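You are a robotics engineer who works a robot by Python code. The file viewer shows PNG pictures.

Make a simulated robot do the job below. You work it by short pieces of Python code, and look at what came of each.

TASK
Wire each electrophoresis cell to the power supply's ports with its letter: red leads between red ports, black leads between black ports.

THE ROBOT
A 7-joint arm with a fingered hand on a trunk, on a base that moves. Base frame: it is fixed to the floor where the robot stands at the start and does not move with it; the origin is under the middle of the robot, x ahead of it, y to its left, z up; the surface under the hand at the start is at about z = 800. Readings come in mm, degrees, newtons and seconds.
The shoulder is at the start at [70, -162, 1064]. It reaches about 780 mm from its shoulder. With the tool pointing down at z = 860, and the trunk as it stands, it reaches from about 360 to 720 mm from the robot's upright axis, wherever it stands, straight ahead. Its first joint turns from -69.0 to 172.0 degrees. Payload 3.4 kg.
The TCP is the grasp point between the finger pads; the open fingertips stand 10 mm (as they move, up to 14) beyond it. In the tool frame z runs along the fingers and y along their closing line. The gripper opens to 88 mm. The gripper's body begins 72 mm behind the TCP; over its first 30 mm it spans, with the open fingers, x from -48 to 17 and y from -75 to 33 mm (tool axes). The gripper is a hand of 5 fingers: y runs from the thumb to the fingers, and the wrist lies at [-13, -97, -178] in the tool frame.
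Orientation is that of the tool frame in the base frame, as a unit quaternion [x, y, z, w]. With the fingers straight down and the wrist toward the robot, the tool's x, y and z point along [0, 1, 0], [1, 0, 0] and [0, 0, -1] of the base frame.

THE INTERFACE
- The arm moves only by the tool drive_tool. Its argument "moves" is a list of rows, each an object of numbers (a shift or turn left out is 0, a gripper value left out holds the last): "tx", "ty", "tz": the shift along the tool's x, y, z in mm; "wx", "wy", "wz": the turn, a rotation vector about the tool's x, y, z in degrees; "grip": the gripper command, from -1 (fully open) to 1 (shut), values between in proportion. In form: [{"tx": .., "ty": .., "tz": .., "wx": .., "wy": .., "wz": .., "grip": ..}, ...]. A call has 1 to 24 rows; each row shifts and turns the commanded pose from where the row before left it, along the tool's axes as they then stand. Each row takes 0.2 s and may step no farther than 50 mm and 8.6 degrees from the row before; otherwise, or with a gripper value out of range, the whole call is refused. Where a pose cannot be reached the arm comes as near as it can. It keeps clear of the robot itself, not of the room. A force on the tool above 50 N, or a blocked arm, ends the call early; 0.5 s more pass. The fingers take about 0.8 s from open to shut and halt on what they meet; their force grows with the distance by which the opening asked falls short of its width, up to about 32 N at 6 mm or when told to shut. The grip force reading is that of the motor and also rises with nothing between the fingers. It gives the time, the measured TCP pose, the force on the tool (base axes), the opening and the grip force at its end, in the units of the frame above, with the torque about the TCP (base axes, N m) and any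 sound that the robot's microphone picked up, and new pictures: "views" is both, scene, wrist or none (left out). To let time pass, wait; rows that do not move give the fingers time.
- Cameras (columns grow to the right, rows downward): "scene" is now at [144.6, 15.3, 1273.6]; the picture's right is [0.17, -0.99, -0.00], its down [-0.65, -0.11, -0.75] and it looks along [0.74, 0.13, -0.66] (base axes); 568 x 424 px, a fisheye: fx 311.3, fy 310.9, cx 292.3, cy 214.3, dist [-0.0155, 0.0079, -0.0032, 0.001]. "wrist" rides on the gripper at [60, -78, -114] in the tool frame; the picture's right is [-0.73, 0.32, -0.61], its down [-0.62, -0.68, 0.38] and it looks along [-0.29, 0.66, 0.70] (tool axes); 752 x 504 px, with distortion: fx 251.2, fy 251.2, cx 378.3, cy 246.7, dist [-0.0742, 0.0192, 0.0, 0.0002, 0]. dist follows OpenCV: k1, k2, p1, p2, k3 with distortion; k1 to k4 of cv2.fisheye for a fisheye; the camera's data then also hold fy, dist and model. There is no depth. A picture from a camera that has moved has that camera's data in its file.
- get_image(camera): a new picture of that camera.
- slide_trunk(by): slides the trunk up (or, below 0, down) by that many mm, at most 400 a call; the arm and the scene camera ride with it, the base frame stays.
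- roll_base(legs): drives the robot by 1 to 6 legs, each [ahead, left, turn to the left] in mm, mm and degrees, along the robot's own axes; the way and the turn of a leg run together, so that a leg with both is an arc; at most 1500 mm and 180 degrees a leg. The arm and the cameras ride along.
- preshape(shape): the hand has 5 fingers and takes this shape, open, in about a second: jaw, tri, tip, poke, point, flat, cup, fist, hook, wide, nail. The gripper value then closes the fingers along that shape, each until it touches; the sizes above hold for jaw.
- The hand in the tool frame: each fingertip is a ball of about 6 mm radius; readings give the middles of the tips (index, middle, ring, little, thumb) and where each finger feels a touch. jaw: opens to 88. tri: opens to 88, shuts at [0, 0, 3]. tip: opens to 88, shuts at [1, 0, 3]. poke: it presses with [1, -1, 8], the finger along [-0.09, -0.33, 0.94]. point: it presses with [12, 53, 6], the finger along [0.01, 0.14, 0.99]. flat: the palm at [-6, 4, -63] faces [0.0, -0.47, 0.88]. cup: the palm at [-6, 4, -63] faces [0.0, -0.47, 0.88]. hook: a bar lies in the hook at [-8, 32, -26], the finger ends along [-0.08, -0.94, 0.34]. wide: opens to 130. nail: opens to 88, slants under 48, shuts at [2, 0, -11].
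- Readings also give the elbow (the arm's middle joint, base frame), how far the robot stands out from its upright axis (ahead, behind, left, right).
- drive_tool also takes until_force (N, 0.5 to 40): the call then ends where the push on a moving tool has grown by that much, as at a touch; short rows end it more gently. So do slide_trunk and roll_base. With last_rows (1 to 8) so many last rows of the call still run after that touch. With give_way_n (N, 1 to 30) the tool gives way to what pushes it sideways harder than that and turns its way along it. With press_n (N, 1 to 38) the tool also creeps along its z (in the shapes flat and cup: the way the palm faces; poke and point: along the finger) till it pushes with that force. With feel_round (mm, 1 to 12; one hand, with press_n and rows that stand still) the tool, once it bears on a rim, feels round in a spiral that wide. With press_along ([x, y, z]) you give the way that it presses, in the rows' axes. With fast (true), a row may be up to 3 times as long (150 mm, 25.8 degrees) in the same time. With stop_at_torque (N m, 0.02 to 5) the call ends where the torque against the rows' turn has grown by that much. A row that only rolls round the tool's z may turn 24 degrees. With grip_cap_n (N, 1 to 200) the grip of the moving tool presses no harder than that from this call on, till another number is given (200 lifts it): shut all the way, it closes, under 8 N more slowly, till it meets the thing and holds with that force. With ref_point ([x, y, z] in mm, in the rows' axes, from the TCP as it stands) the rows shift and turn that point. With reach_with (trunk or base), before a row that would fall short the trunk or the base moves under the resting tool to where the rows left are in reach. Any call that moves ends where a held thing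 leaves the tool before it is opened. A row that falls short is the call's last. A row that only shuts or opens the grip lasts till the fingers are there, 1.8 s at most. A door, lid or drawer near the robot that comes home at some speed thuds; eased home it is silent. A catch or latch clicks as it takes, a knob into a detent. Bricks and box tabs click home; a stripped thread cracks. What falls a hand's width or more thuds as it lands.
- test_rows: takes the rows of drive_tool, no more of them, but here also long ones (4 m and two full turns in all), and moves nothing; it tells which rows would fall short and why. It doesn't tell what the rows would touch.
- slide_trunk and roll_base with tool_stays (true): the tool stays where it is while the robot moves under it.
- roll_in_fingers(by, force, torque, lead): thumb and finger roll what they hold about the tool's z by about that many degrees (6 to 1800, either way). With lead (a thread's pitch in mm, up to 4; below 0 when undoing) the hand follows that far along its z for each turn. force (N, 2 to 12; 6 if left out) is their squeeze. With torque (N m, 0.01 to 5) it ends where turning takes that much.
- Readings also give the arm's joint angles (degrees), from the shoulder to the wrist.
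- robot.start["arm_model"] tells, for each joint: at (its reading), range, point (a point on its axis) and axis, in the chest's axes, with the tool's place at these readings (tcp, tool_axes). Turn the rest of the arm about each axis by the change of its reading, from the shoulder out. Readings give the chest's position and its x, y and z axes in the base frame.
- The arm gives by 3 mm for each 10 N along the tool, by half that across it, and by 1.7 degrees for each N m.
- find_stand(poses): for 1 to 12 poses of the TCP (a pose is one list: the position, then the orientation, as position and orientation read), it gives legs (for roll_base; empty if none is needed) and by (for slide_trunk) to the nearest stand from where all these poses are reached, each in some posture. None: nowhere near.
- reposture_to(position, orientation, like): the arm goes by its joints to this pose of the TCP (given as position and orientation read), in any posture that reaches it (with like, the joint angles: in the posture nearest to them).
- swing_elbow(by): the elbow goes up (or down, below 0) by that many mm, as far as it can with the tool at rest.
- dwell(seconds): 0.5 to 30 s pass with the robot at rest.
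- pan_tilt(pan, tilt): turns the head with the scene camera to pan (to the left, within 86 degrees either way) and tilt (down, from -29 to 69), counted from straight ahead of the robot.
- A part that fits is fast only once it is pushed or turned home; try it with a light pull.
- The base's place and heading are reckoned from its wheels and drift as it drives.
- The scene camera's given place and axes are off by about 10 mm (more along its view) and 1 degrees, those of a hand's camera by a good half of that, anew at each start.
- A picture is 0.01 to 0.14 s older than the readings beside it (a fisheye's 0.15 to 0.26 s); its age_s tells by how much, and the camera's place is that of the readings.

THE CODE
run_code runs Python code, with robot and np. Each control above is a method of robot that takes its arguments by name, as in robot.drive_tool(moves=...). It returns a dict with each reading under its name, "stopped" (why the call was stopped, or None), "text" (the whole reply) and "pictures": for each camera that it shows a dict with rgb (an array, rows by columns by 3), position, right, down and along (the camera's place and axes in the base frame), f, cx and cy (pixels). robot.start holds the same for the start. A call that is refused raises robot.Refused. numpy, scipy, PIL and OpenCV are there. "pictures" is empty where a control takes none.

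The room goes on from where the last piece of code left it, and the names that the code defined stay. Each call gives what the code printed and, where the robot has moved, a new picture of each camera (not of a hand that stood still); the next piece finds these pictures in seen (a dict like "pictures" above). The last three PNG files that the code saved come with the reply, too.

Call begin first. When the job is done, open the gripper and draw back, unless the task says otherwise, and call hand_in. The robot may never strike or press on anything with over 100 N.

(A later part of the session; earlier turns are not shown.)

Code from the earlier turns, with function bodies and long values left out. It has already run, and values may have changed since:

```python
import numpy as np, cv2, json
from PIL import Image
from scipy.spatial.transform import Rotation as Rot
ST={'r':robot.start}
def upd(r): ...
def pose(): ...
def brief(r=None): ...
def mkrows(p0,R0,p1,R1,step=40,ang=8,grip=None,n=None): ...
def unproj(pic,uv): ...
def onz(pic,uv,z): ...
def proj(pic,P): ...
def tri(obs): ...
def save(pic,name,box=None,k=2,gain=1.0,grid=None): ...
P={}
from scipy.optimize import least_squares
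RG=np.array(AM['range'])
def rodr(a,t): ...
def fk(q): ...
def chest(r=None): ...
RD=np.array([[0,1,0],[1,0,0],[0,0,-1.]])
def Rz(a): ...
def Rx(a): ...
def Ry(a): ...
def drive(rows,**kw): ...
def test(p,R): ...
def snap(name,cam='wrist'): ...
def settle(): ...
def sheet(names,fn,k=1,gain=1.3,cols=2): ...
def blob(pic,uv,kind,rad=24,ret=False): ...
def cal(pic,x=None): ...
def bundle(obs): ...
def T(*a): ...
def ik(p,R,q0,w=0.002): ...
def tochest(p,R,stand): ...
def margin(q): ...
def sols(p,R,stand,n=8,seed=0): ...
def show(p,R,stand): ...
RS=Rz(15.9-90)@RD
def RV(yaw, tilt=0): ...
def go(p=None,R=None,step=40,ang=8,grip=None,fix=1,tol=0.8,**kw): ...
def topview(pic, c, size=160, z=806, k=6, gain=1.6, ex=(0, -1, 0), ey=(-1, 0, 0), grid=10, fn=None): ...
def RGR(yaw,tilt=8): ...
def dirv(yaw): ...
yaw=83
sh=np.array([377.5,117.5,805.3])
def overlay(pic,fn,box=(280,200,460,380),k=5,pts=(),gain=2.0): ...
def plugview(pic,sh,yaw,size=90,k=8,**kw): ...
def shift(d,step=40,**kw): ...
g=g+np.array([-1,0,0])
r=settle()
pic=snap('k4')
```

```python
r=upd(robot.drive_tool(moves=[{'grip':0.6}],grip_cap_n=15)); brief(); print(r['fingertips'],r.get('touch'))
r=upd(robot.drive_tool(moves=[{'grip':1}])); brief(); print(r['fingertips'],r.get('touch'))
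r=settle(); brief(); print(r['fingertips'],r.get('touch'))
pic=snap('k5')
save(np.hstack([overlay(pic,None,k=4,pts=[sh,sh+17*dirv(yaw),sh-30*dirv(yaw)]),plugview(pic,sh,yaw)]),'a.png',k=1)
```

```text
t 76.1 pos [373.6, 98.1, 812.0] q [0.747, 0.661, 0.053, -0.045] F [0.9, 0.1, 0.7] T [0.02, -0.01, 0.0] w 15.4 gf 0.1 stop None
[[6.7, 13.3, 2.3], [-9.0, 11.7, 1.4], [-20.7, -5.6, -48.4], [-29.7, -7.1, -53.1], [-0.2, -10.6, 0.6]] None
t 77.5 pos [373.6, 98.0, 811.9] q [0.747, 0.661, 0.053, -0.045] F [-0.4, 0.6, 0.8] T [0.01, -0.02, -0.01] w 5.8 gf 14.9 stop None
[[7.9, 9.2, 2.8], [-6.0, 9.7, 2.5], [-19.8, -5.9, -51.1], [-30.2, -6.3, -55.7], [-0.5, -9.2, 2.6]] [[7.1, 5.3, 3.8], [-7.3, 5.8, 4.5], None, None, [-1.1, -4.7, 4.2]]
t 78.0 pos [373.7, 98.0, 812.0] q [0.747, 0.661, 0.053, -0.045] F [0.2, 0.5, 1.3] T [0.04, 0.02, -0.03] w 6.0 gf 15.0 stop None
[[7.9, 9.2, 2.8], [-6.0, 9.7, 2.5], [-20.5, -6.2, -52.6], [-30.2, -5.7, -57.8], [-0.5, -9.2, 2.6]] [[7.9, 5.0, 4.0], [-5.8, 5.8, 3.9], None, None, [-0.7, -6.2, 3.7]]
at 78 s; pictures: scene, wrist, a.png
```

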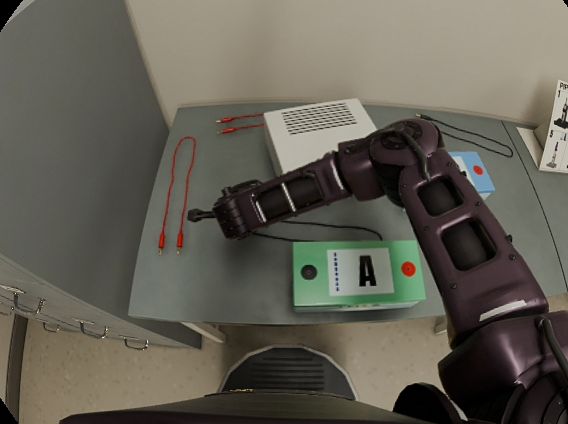

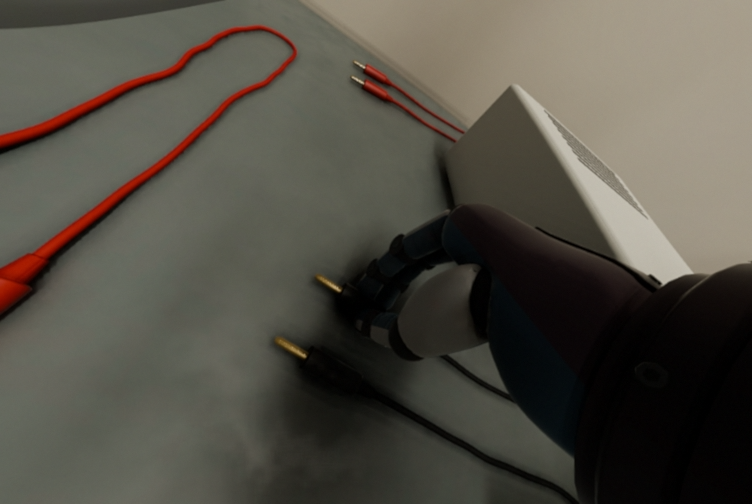

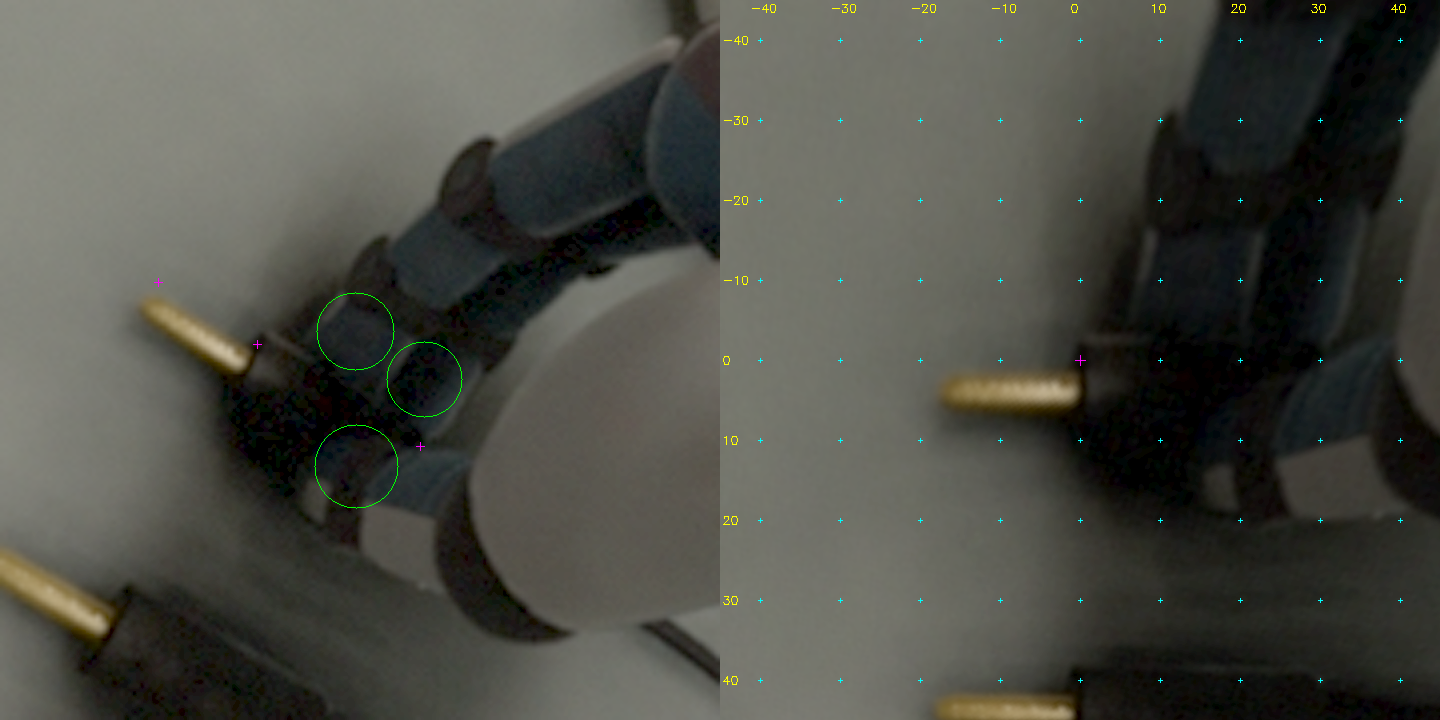

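```python
r=shift([0,0,40],step=8); r=settle(); brief(); print(r['fingertips'],r.get('touch'))
pic=snap('k6')
r=upd(robot.drive_tool(moves=[{'grip':1},{},{}],grip_cap_n=22)); brief(); print(r['fingertips'],r.get('touch'))
pic=snap('k7')
save(np.hstack([overlay(P[n],None,box=(300,240,420,360),k=4) for n in ('k5','k6','k7')]),'a.png',k=1)
```

```text
t 80.0 pos [372.0, 97.8, 851.9] q [0.747, 0.661, 0.053, -0.045] F [-0.5, -0.4, -0.8] T [0.01, 0.04, 0.01] w 5.9 gf 14.7 stop None
[[7.9, 9.2, 2.8], [-6.0, 9.7, 2.5], [-20.5, -6.5, -53.8], [-30.2, -5.7, -57.8], [-0.5, -9.2, 2.6]] [[7.6, 4.7, 4.3], [-6.0, 5.6, 4.6], None, None, [0.5, -5.3, 3.8]]
t 81.2 pos [371.9, 97.8, 851.9] q [0.747, 0.661, 0.053, -0.045] F [0.2, -1.0, 0.0] T [-0.02, 0.02, -0.01] w 0.0 gf 21.5 stop stopped in row 3: the held thing left the tool; the commanded pose is now the measured one
[[9.4, 4.7, 3.7], [-8.3, -3.3, 1.3], [-21.0, -5.7, -46.8], [-31.4, -7.3, -52.4], [1.0, 6.9, -0.7]] None
at 81 s; pictures: scene, wrist, a.png
```

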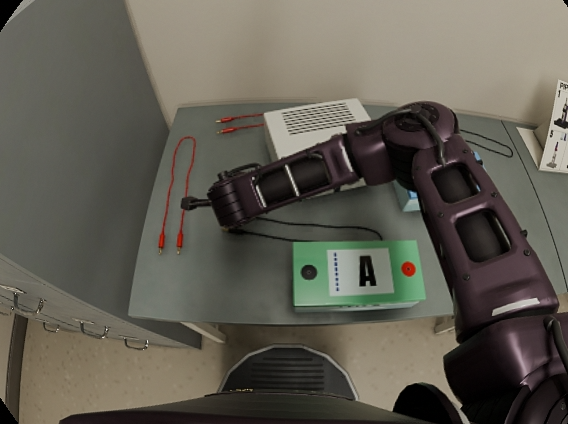

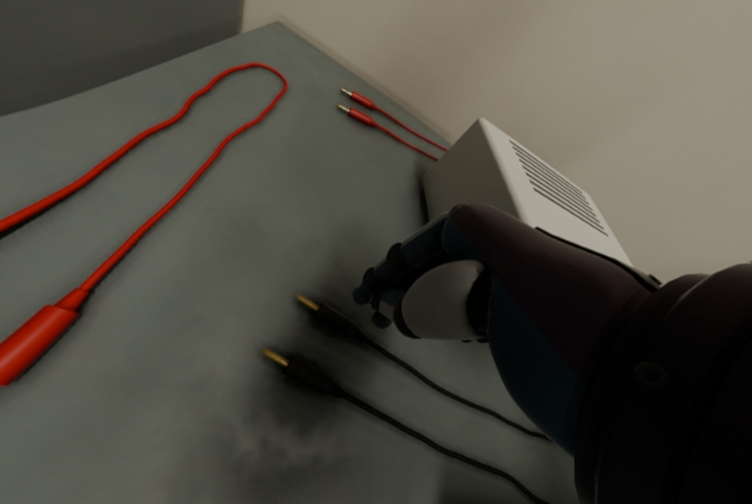

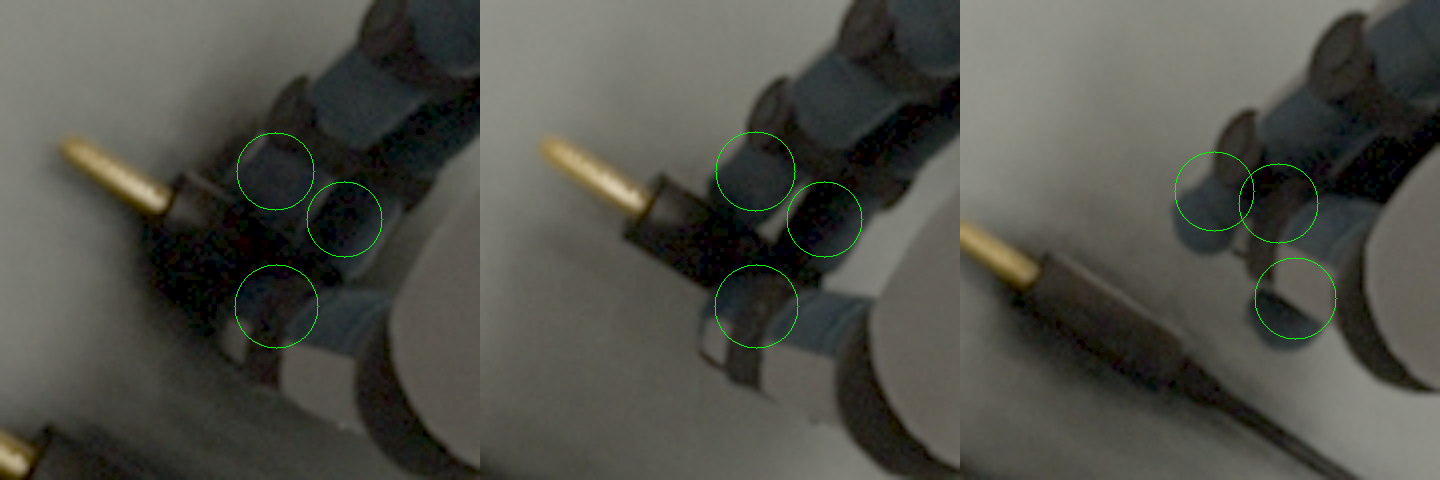

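```python
r=upd(robot.drive_tool(moves=[{'grip':0.3},{},{},{}],grip_cap_n=12)); brief()
r=go([372,98,845],RGR(83,2)); pic=snap('k8')
save(np.hstack([plugview(P['k7'],sh,yaw),plugview(pic,sh,yaw)]),'a.png',k=1)
```

```text
t 83.3 pos [371.9, 97.8, 851.9] q [0.747, 0.661, 0.053, -0.045] F [0.0, 0.4, -0.1] T [0.0, -0.01, 0.01] w 28.7 gf 0.1 stop None
at 84 s; pictures: scene, wrist, a.png
```

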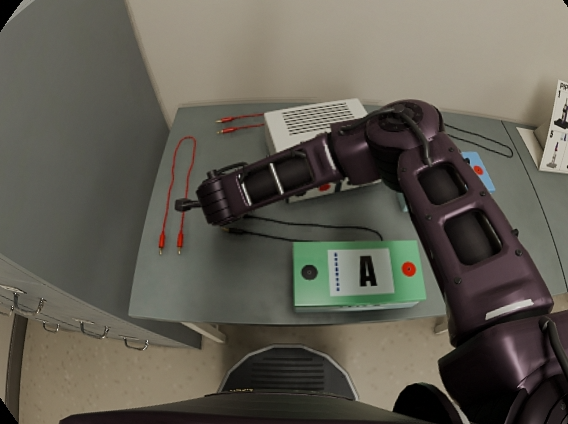

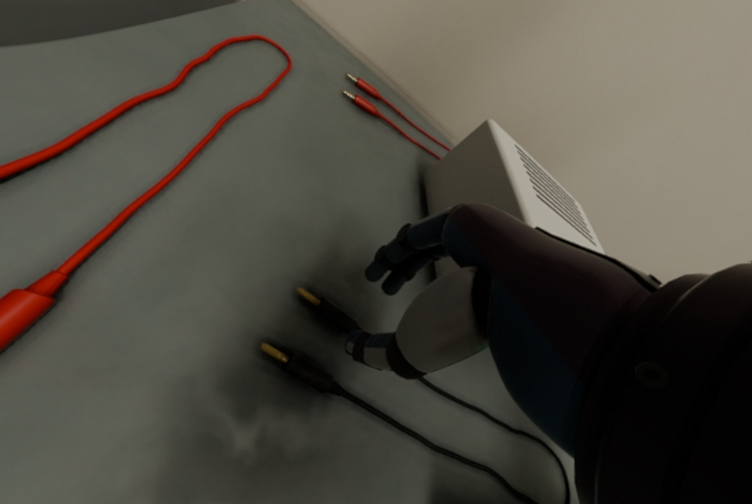

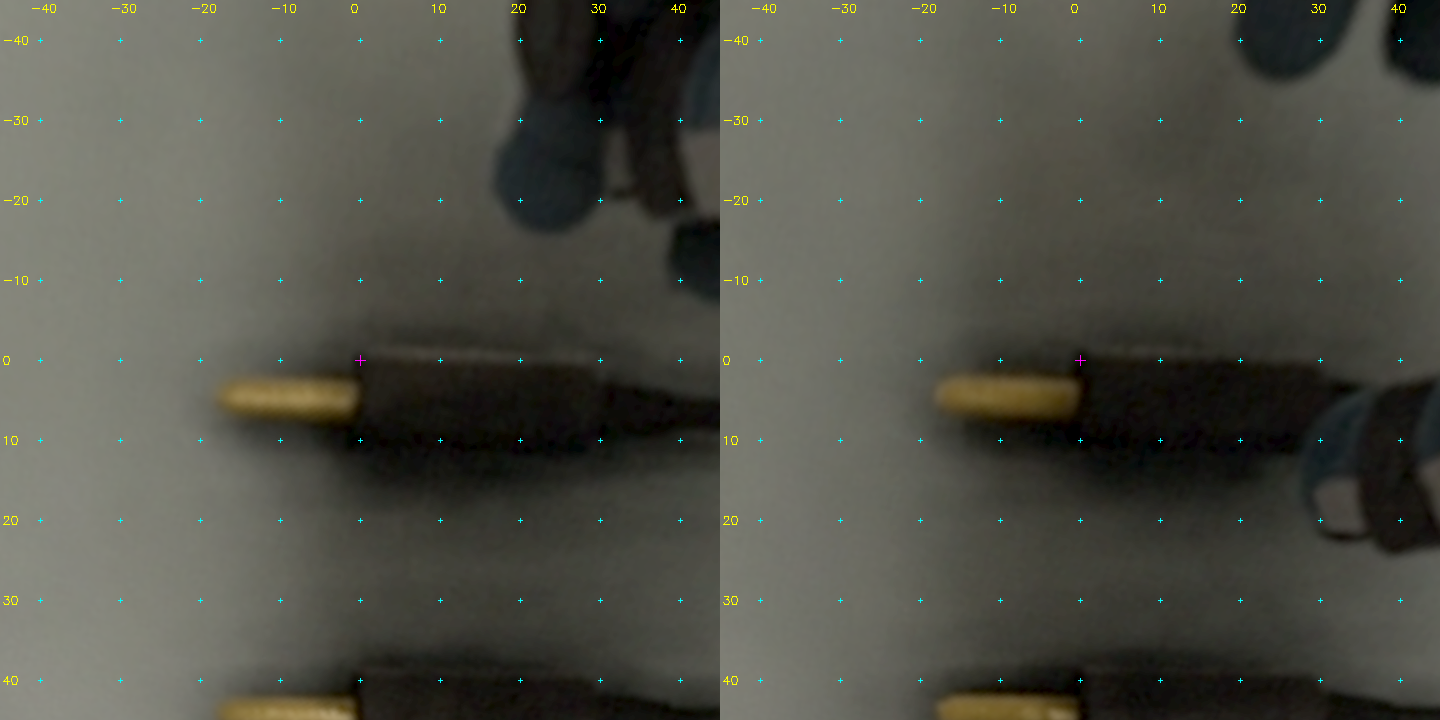

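```python
def replug(sh,yaw,u,v,dyaw=0):
    d=dirv(yaw); return sh+u*(-d)+v*np.cross([0,0,-1],-d), yaw+dyaw
sh,yaw=replug(sh,yaw,0,4.6,-0.5); g=sh-20.5*dirv(yaw); print(sh,yaw)
r=upd(robot.drive_tool(moves=[{'grip':0.45}]))
r=go([g[0],g[1],816],RGR(yaw,1.5),step=15); brief()
r=shift([0,0,-10],step=1.5,until_force=3); brief(); print(r['fingertips'],r.get('touch'))
r=upd(robot.drive_tool(moves=[{},{},{}],press_n=4)); brief(); print(r['fingertips'],r.get('touch'))
r=upd(robot.drive_tool(moves=[{'grip':0.65},{},{},{},{}],press_n=4)); brief(); print(r['fingertips'],r.get('touch'))
r=upd(robot.drive_tool(moves=[{'grip':1},{},{},{}],press_n=4,grip_cap_n=10)); brief(); print(r['fingertips'],r.get('touch'))
pic=snap('k9')
save(np.hstack([overlay(pic,None,k=4,pts=[sh,sh+17*dirv(yaw),sh-30*dirv(yaw)]),plugview(pic,sh,yaw)]),'a.png',k=1)
```

```text
[372.9 118.1 805.3] 82.5
t 86.6 pos [369.5, 97.1, 814.8] q [0.752, 0.659, 0.008, -0.01] F [-0.7, 0.1, -0.3] T [0.03, -0.02, -0.02] w 22.7 gf 0.1 stop None
STOPPED stopped in row 6: the force on the tool changed by as much as was asked; the commanded pose now lies on the row's line, as far along as the tool got
t 88.2 pos [369.3, 97.2, 809.7] q [0.752, 0.659, 0.009, -0.009] F [0.2, 0.1, 1.4] T [0.0, 0.01, 0.01] w 24.6 gf 0.1 stop stopped in row 6: the force on the tool changed by as much as was asked; the commanded pose now lies on the row's line, as far along as the tool got
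[[7.5, 17.9, 2.8], [-7.1, 18.0, 3.1], [-21.4, -6.2, -45.3], [-31.4, -7.3, -52.4], [0.8, -17.2, 1.9]] [None, [-9.5, 15.9, 10.7], None, None, None]
t 89.1 pos [368.8, 97.0, 809.2] q [0.752, 0.659, 0.009, -0.009] F [0.6, 0.3, 3.4] T [-0.01, -0.06, 0.02] w 25.5 gf 0.1 stop None
[[7.5, 17.9, 2.8], [-8.3, 18.0, 3.3], [-21.4, -6.2, -45.3], [-31.4, -7.3, -52.4], [-0.1, -18.9, 1.8]] [None, [-10.7, 17.6, 10.3], None, None, None]
t 90.7 pos [369.9, 97.9, 808.9] q [0.753, 0.658, 0.009, -0.009] F [0.6, -0.1, 3.8] T [0.02, -0.01, -0.02] w 14.7 gf 1.8 stop None
[[7.4, 13.1, 2.7], [-8.0, 10.8, 3.3], [-20.9, -6.3, -51.5], [-29.8, -6.6, -57.2], [1.0, -11.0, 1.7]] [[6.4, 10.0, 5.6], [-8.2, 7.4, 5.3], None, None, [1.3, -7.9, 6.3]]
t 91.8 pos [370.0, 97.8, 808.9] q [0.752, 0.659, 0.009, -0.007] F [0.6, -0.8, 3.9] T [0.02, -0.06, 0.01] w 13.6 gf 10.3 stop None
[[7.5, 12.2, 2.3], [-8.2, 10.0, 1.5], [-21.1, -4.2, -54.2], [-31.0, -6.3, -58.2], [1.3, -8.9, 0.2]] [[6.1, 9.9, 4.4], [-7.0, 7.1, 3.6], None, None, [1.1, -4.3, 1.7]]
at 92 s; pictures: scene, wrist, a.png
```

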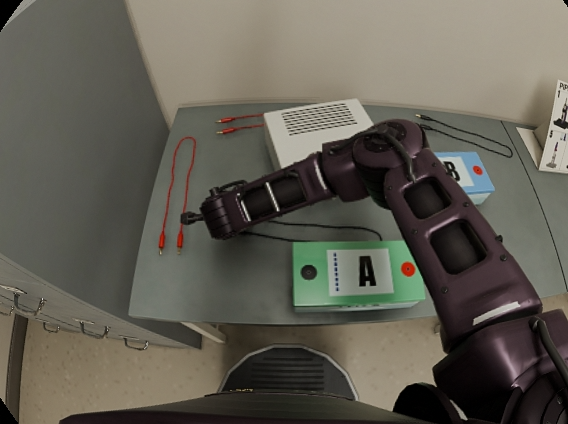

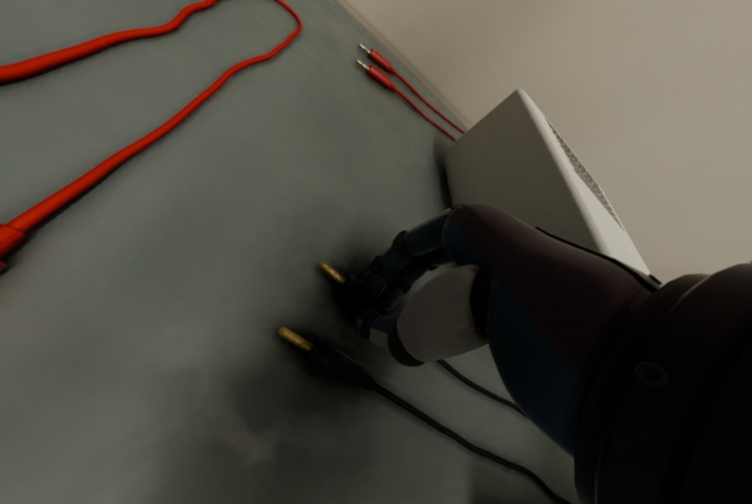

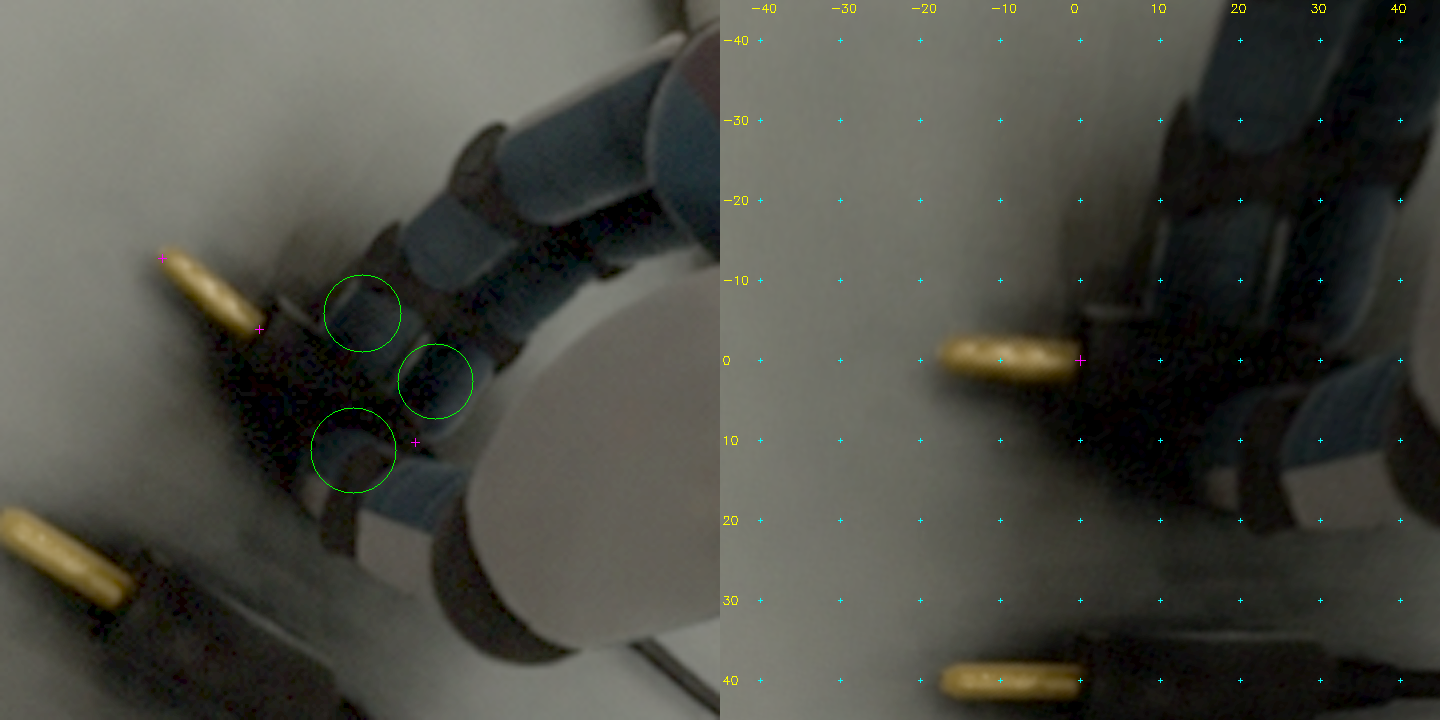

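```python
r=shift([0,0,4],step=2); r=settle(); brief(); print(r['fingertips'],r.get('touch'))
r=shift([0,0,8],step=4); r=settle(); brief(); print(r['fingertips'],r.get('touch'))
pic=snap('k10')
r=upd(robot.drive_tool(moves=[{'grip':1},{},{},{}],grip_cap_n=14)); brief(); print(r['fingertips'],r.get('touch'))
r=upd(robot.dwell(seconds=2)); brief(); print(r['fingertips'],r.get('touch'))
pic=snap('k11')
save(np.hstack([overlay(P[n],None,box=(300,240,420,360),k=4) for n in ('k9','k10','k11')]),'a.png',k=1)
```

```text
t 93.1 pos [369.5, 96.9, 810.2] q [0.752, 0.659, 0.008, -0.009] F [-0.2, -0.5, 0.4] T [0.02, 0.02, 0.0] w 13.0 gf 9.3 stop None
[[7.5, 12.2, 2.3], [-8.2, 10.0, 1.5], [-21.1, -4.2, -54.2], [-31.0, -6.3, -58.2], [1.3, -8.9, 0.2]] [[7.9, 7.9, 2.6], [-7.1, 7.3, 2.0], None, None, [1.1, -5.0, 1.6]]
t 94.4 pos [370.6, 97.8, 818.8] q [0.752, 0.659, 0.009, -0.008] F [-0.4, 0.0, 0.0] T [0.03, 0.02, -0.01] w 13.0 gf 10.3 stop None
[[7.5, 12.2, 2.3], [-8.2, 10.0, 1.5], [-21.1, -4.2, -54.2], [-31.0, -6.3, -58.2], [1.3, -8.9, 0.2]] [[7.9, 8.4, 3.3], [-6.9, 7.3, 2.2], None, None, [1.0, -4.9, 1.3]]
t 95.3 pos [370.5, 97.8, 818.8] q [0.752, 0.659, 0.008, -0.009] F [0.4, -0.2, 0.0] T [-0.04, 0.03, 0.0] w 12.2 gf 13.5 stop None
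[[7.8, 11.3, 2.5], [-6.6, 10.2, 2.0], [-21.2, -3.7, -55.4], [-31.0, -6.3, -58.2], [1.3, -8.9, 0.2]] [[8.2, 7.1, 2.4], [-5.7, 7.3, 2.7], None, None, [1.5, -5.0, 2.3]]
t 97.3 pos [370.5, 97.8, 818.7] q [0.752, 0.659, 0.008, -0.009] F [-0.3, -0.3, -0.7] T [-0.02, 0.01, 0.01] w 12.2 gf 14.4 stop None
[[7.8, 11.3, 2.5], [-6.6, 10.2, 2.0], [-21.2, -3.7, -55.4], [-31.0, -6.3, -58.2], [1.3, -8.9, 0.2]] [[8.3, 6.8, 3.2], [-5.7, 6.3, 2.3], None, None, [0.9, -4.9, 2.6]]
at 97 s; pictures: scene, wrist, a.png
```

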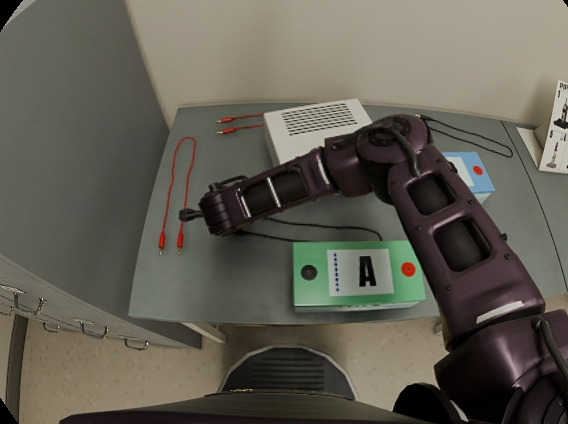

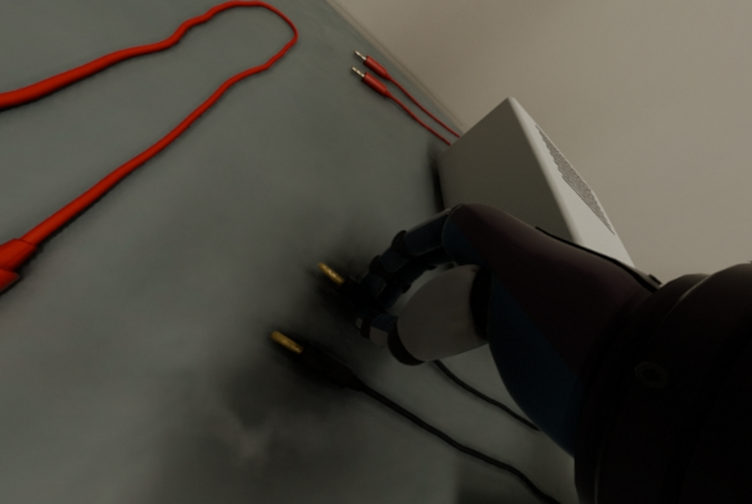

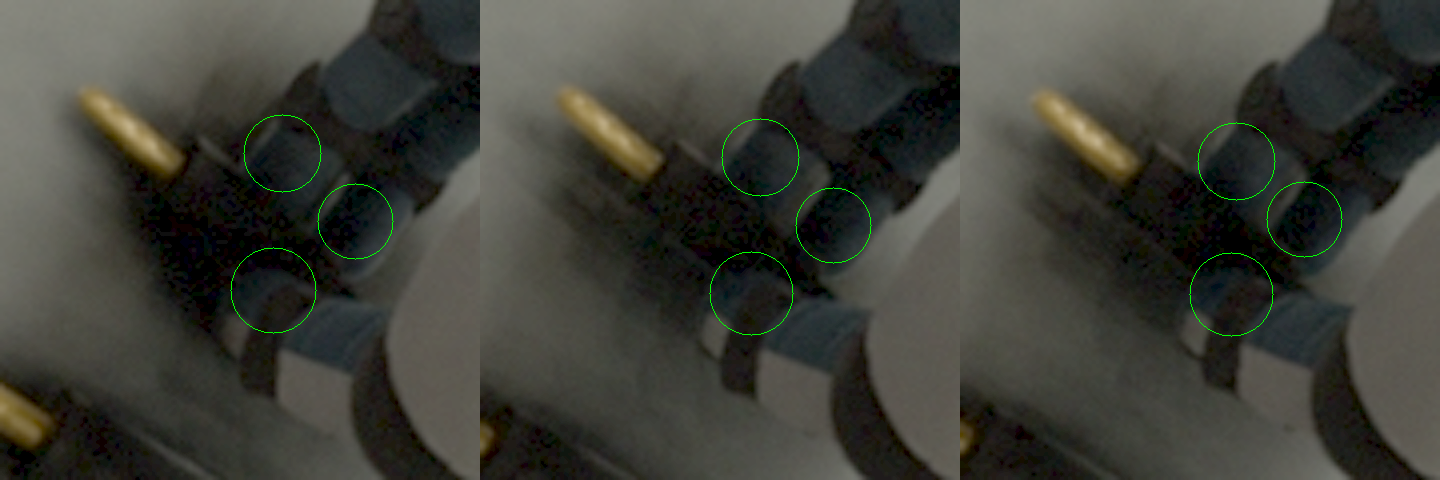

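```python
def camtool(pic):
    # calibrated wrist camera in the tool frame (mount is rigid)
    c=dict(CT0); c['rgb']=pic['rgb']; return cal(c)
def _mk():
    A=[]
    for n,pic in P.items():
        if pic.get('cam')=='wrist' and n[0]=='k':
            p,R=pic['tool']; A.append(np.r_[R.T@(pic['position']-p),R.T@pic['right'],R.T@pic['down'],R.T@pic['along']])
    A=np.array(A); print('mount',np.median(A,0).round(3).tolist(),'sd',A.std(0).round(3).tolist()); A=np.median(A,0)
    c={k:v for k,v in P['k1'].items() if k in('f','fy','cx','cy','dist','model')}
    c.update(position=A[:3],right=A[3:6],down=A[6:9],along=A[9:]); return c
CT0=_mk()
def pinview(pic,z=2.7,fn=None,size=70,k=10):
    c=dict(CT0); c['rgb']=pic['rgb']
    return topview(c,(20,0,z),size,k=k,ex=(-1,0,0),ey=(0,-1,0),grid=5,gain=2,fn=fn)
save(np.hstack([pinview(P['k9'],3.3),pinview(P['k11'],3.3)]),'a.png',k=1)
print(test([380,-40,860],RS@Rx(15)))
```

```text
mount [58.187, -77.349, -113.433, -0.728, 0.323, -0.605, -0.622, -0.682, 0.384, -0.289, 0.656, 0.697] sd [0.46, 0.493, 0.477, 0.001, 0.001, 0.001, 0.001, 0.001, 0.001, 0.001, 0.001, 0.001]
every row is in reach
fingertips at the last pose, as now bent (base frame): [[389.0, -49.0, 856.0], [374.0, -52.0, 856.0], [361.0, -57.0, 915.0], [351.0, -59.0, 919.0], [377.0, -32.0, 862.0]]
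at 97 s; pictures: scene, wrist, a.png
```

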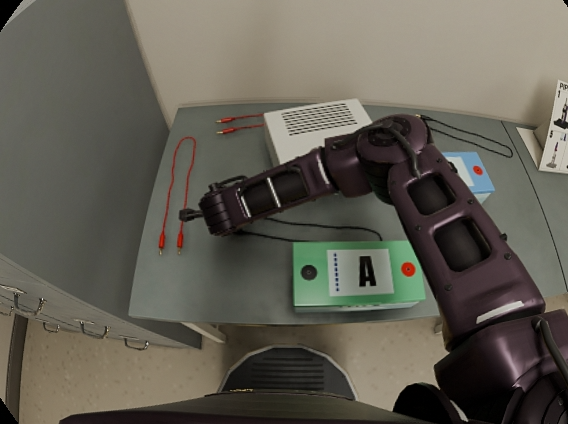

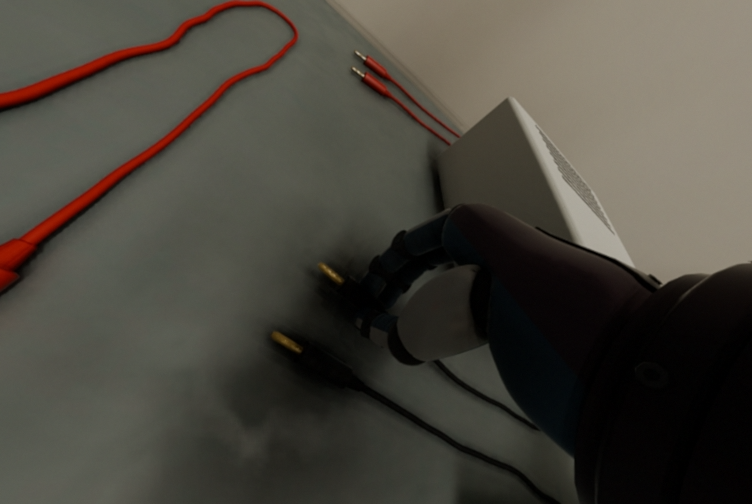

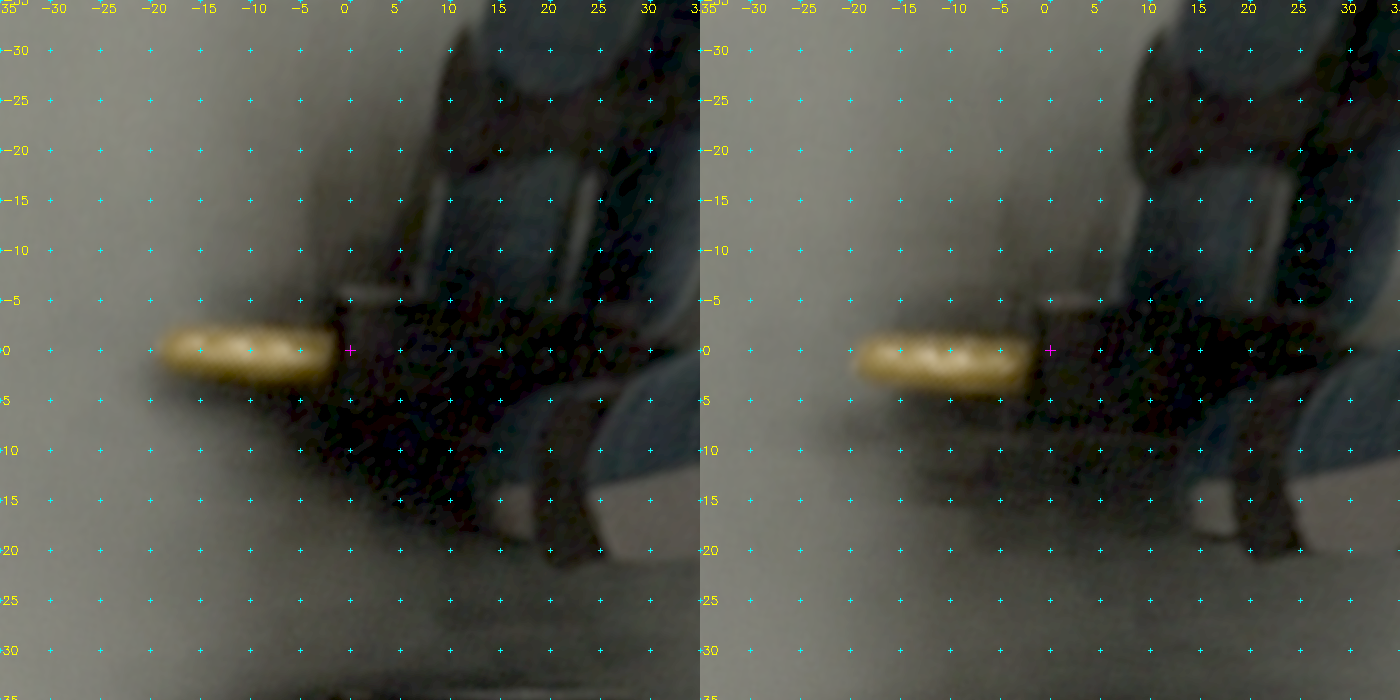

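```python
r=shift([0,0,70],step=12); r=settle()
for i,(p,R) in enumerate([([345,20,900],Rz(-15)@RD),([335,-40,890],Rz(-40)@RD@Rx(10)),([320,-70,900],Rz(-74)@RD@Rx(15)@Ry(15))]):
    t=test(p,R); print(t.split('\n')[0])
    if not t.startswith('every'): break
    r=go(p,R,step=20,ang=5); brief(); print(r['joint angles'],r.get('touch')); snap('m%d'%i); snap('ms%d'%i,'scene')
sheet(['m0','m1','m2'],'a.png')
```

```text
every row is in reach
t 101.9 pos [344.1, 19.3, 899.7] q [0.795, 0.607, -0.002, -0.001] F [0.4, -0.1, 0.4] T [0.02, 0.03, -0.05] w 11.9 gf 14.3 stop None
[92.4, 6.9, -126.8, 110.6, 47.0, -78.7, 134.5] [[7.7, 6.5, 4.0], [-6.3, 6.9, 2.6], None, None, [0.7, -5.0, 1.8]]
every row is in reach
t 104.4 pos [335.4, -40.5, 889.8] q [0.903, 0.421, -0.037, -0.08] F [-0.8, 0.5, 0.0] T [0.03, 0.02, -0.01] w 11.7 gf 13.8 stop None
[89.3, 17.7, -122.0, 110.1, 58.2, -80.7, 142.5] [[8.4, 6.4, 2.8], [-5.7, 6.3, 2.3], None, None, [0.1, -3.6, 1.7]]
would fall short: row 2 (row 2: joint 6, 7 at its end (1 is at the shoulder); short by 11.0 mm and 13.0 degrees; another posture of the arm reaches the last pose; with reach_with the robot looks for a place from which the rows are in reach)
at 104 s; pictures: scene, wrist, a.png
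```

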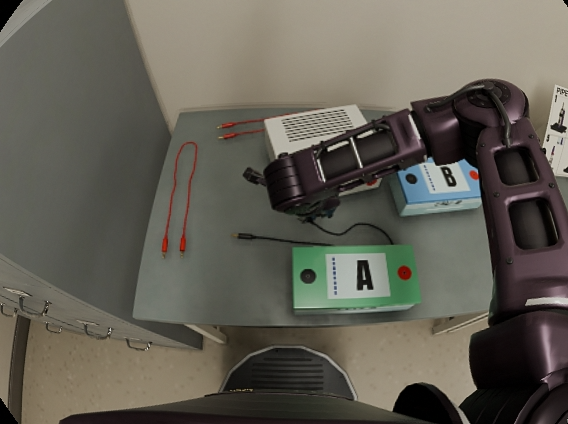

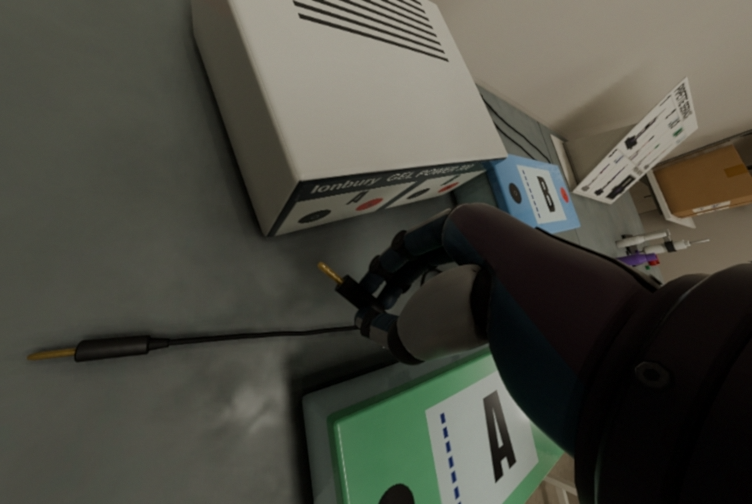

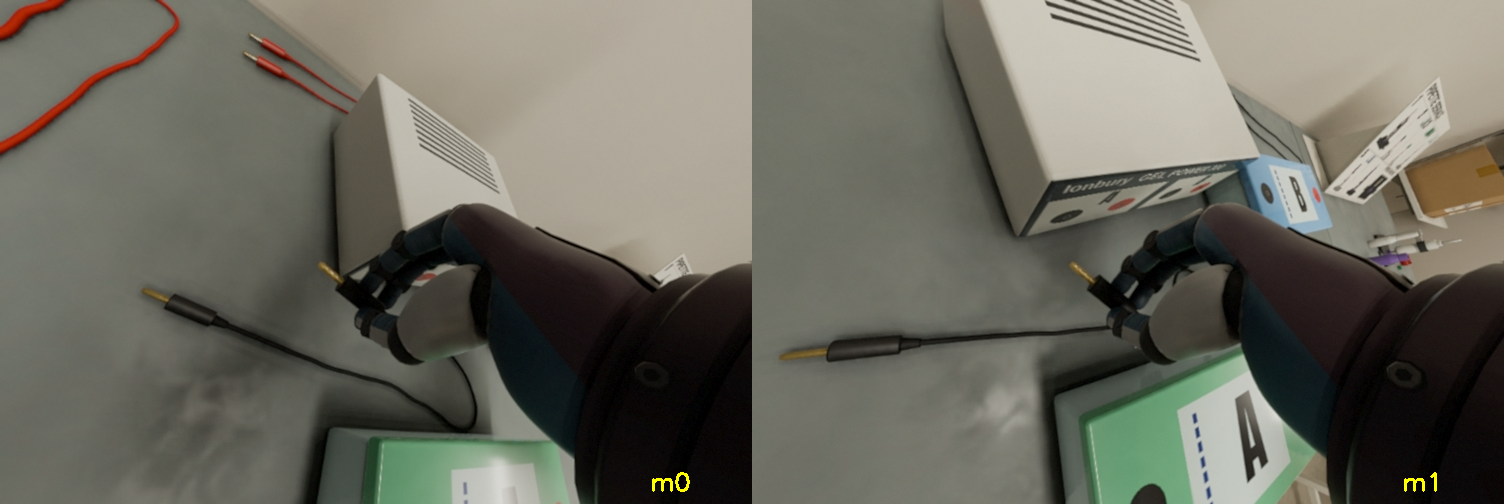

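```python
mid=RG.mean(1);half=(RG[:,1]-RG[:,0])/2
def best(p,R,stand,q0):
    pc,Rc=tochest(p,R,stand)
    def res(q):
        a,B,_=fk(q); m=np.minimum(q-RG[:,0],RG[:,1]-q)
        return np.r_[(a-pc),300*Rot.from_matrix(Rc.T@B).as_rotvec(),np.exp(-m/12)]
    o=least_squares(res,np.clip(q0,RG[:,0]+.1,RG[:,1]-.1),bounds=(RG[:,0],RG[:,1]),max_nfev=40)
    return o.x,(margin(o.x) if np.linalg.norm(o.fun[:6])<1 else -round(np.linalg.norm(o.fun[:6])))
qn=np.array(ST['r']['joint angles'])
for st in [(-100,0,0,1214),(-100,0,0,1300),(-100,0,0,1130),(-170,0,0,1214),(-170,80,0,1214),(-100,80,0,1300),(-170,80,0,1130),(-120,100,-15,1214),(-200,0,0,1130)]:
    out=[]
    for roll in (10,25):
        for p in ([330,-50,860],[388,-35,842],[436,-200,842]):
            q,m=best(p,RS@Rx(roll),st,qn); out.append(round(m))
    print(st,out,q.round(0))
```

```text
(-100, 0, 0, 1214) [2, 11, 13, 11, 15, 20] [  88.   34. -124.   77.   85.  -61.  122.]
(-100, 0, 0, 1300) [4, 12, 17, 13, 20, 25] [  73.   29. -118.   62.   80.  -56.  118.]
(-100, 0, 0, 1130) [6, 11, 10, 14, 14, 15] [ 102.   36. -129.   85.   93.  -66.  121.]
(-170, 0, 0, 1214) [11, 10, 15, 16, 17, 18] [  82.   21. -120.   45.   96.  -63.  101.]
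(-170, 80, 0, 1214) [11, 12, 17, 18, 17, 18] [  80.   26. -118.   37.   98.  -63.   88.]
(-100, 80, 0, 1300) [8, 13, 21, 18, 22, 27] [  71.   36. -115.   56.   82.  -54.  104.]
(-170, 80, 0, 1130) [10, 10, 13, 15, 13, 14] [  95.   31. -127.   51.  104.  -67.   92.]
(-120, 100, -15, 1214) [12, 12, 15, 19, 19, 18] [  80.   14. -117.   40.   94.  -63.   89.]
(-200, 0, 0, 1130) [9, 7, 10, 15, 12, 12] [  92.   17. -129.   37.  110.  -69.   93.]
at 104 s; pictures: none, as the robot has not moved
```

```python
r=upd(robot.slide_trunk(by=70,tool_stays=True)); brief(); print(r['joint angles'])
RS=Rz(15.9-90)@RD
for i,(p,R) in enumerate([([310,-60,905],Rz(-55)@RD@Rx(22)@Ry(8)),([305,-90,890],RS@Rx(25)@Ry(12)),([330,-60,860],RS@Rx(22)@Ry(12))]):
    t=test(p,R); print(t.split('\n')[0])
    if not t.startswith('every'): break
    r=go(p,R,step=20,ang=5); brief(); print(r['joint angles'],r.get('touch')); snap('m%d'%(i+2)); snap('ms%d'%(i+2),'scene')
sheet(['m2','m3','m4'],'a.png')
```

```text
t 106.1 pos [335.0, -40.0, 889.4] q [0.903, 0.421, -0.037, -0.08] F [0.6, -0.1, -0.1] T [0.0, -0.03, 0.04] w 11.7 gf 13.8 stop None
[81.5, 13.9, -127.4, 100.9, 52.0, -74.6, 144.5]
every row is in reach
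t 108.2 pos [309.9, -60.9, 906.3] q [0.937, 0.284, 0.005, -0.201] F [0.1, 0.0, 0.0] T [0.01, -0.03, 0.0] w 11.7 gf 11.0 stop None
[81.4, 27.1, -123.0, 111.5, 52.3, -70.1, 157.8] [[6.8, 7.7, 3.9], [-6.1, 7.1, 3.5], None, None, [1.3, -4.2, 3.2]]
every row is in reach
t 110.1 pos [305.3, -89.8, 889.6] q [0.965, 0.112, 0.074, -0.226] F [1.9, 1.2, 0.9] T [-0.04, -0.03, 0.0] w 8.6 gf 10.9 stop None
[70.2, 35.1, -113.8, 112.8, 45.1, -75.6, 172.8] [[7.3, 6.7, 4.1], [-4.5, 5.6, 3.9], None, None, [2.0, -4.8, 2.9]]
every row is in reach
t 112.1 pos [329.4, -58.6, 859.4] q [0.969, 0.116, 0.075, -0.204] F [-0.3, -0.3, -0.6] T [0.02, 0.0, 0.02] w 9.7 gf 9.6 stop None
[66.8, 25.9, -112.7, 100.2, 45.8, -75.5, 170.9] [[7.9, 6.9, 3.8], [-5.9, 5.5, 4.6], None, None, [0.6, -4.0, 3.3]]
at 112 s; pictures: scene, wrist, a.png
```

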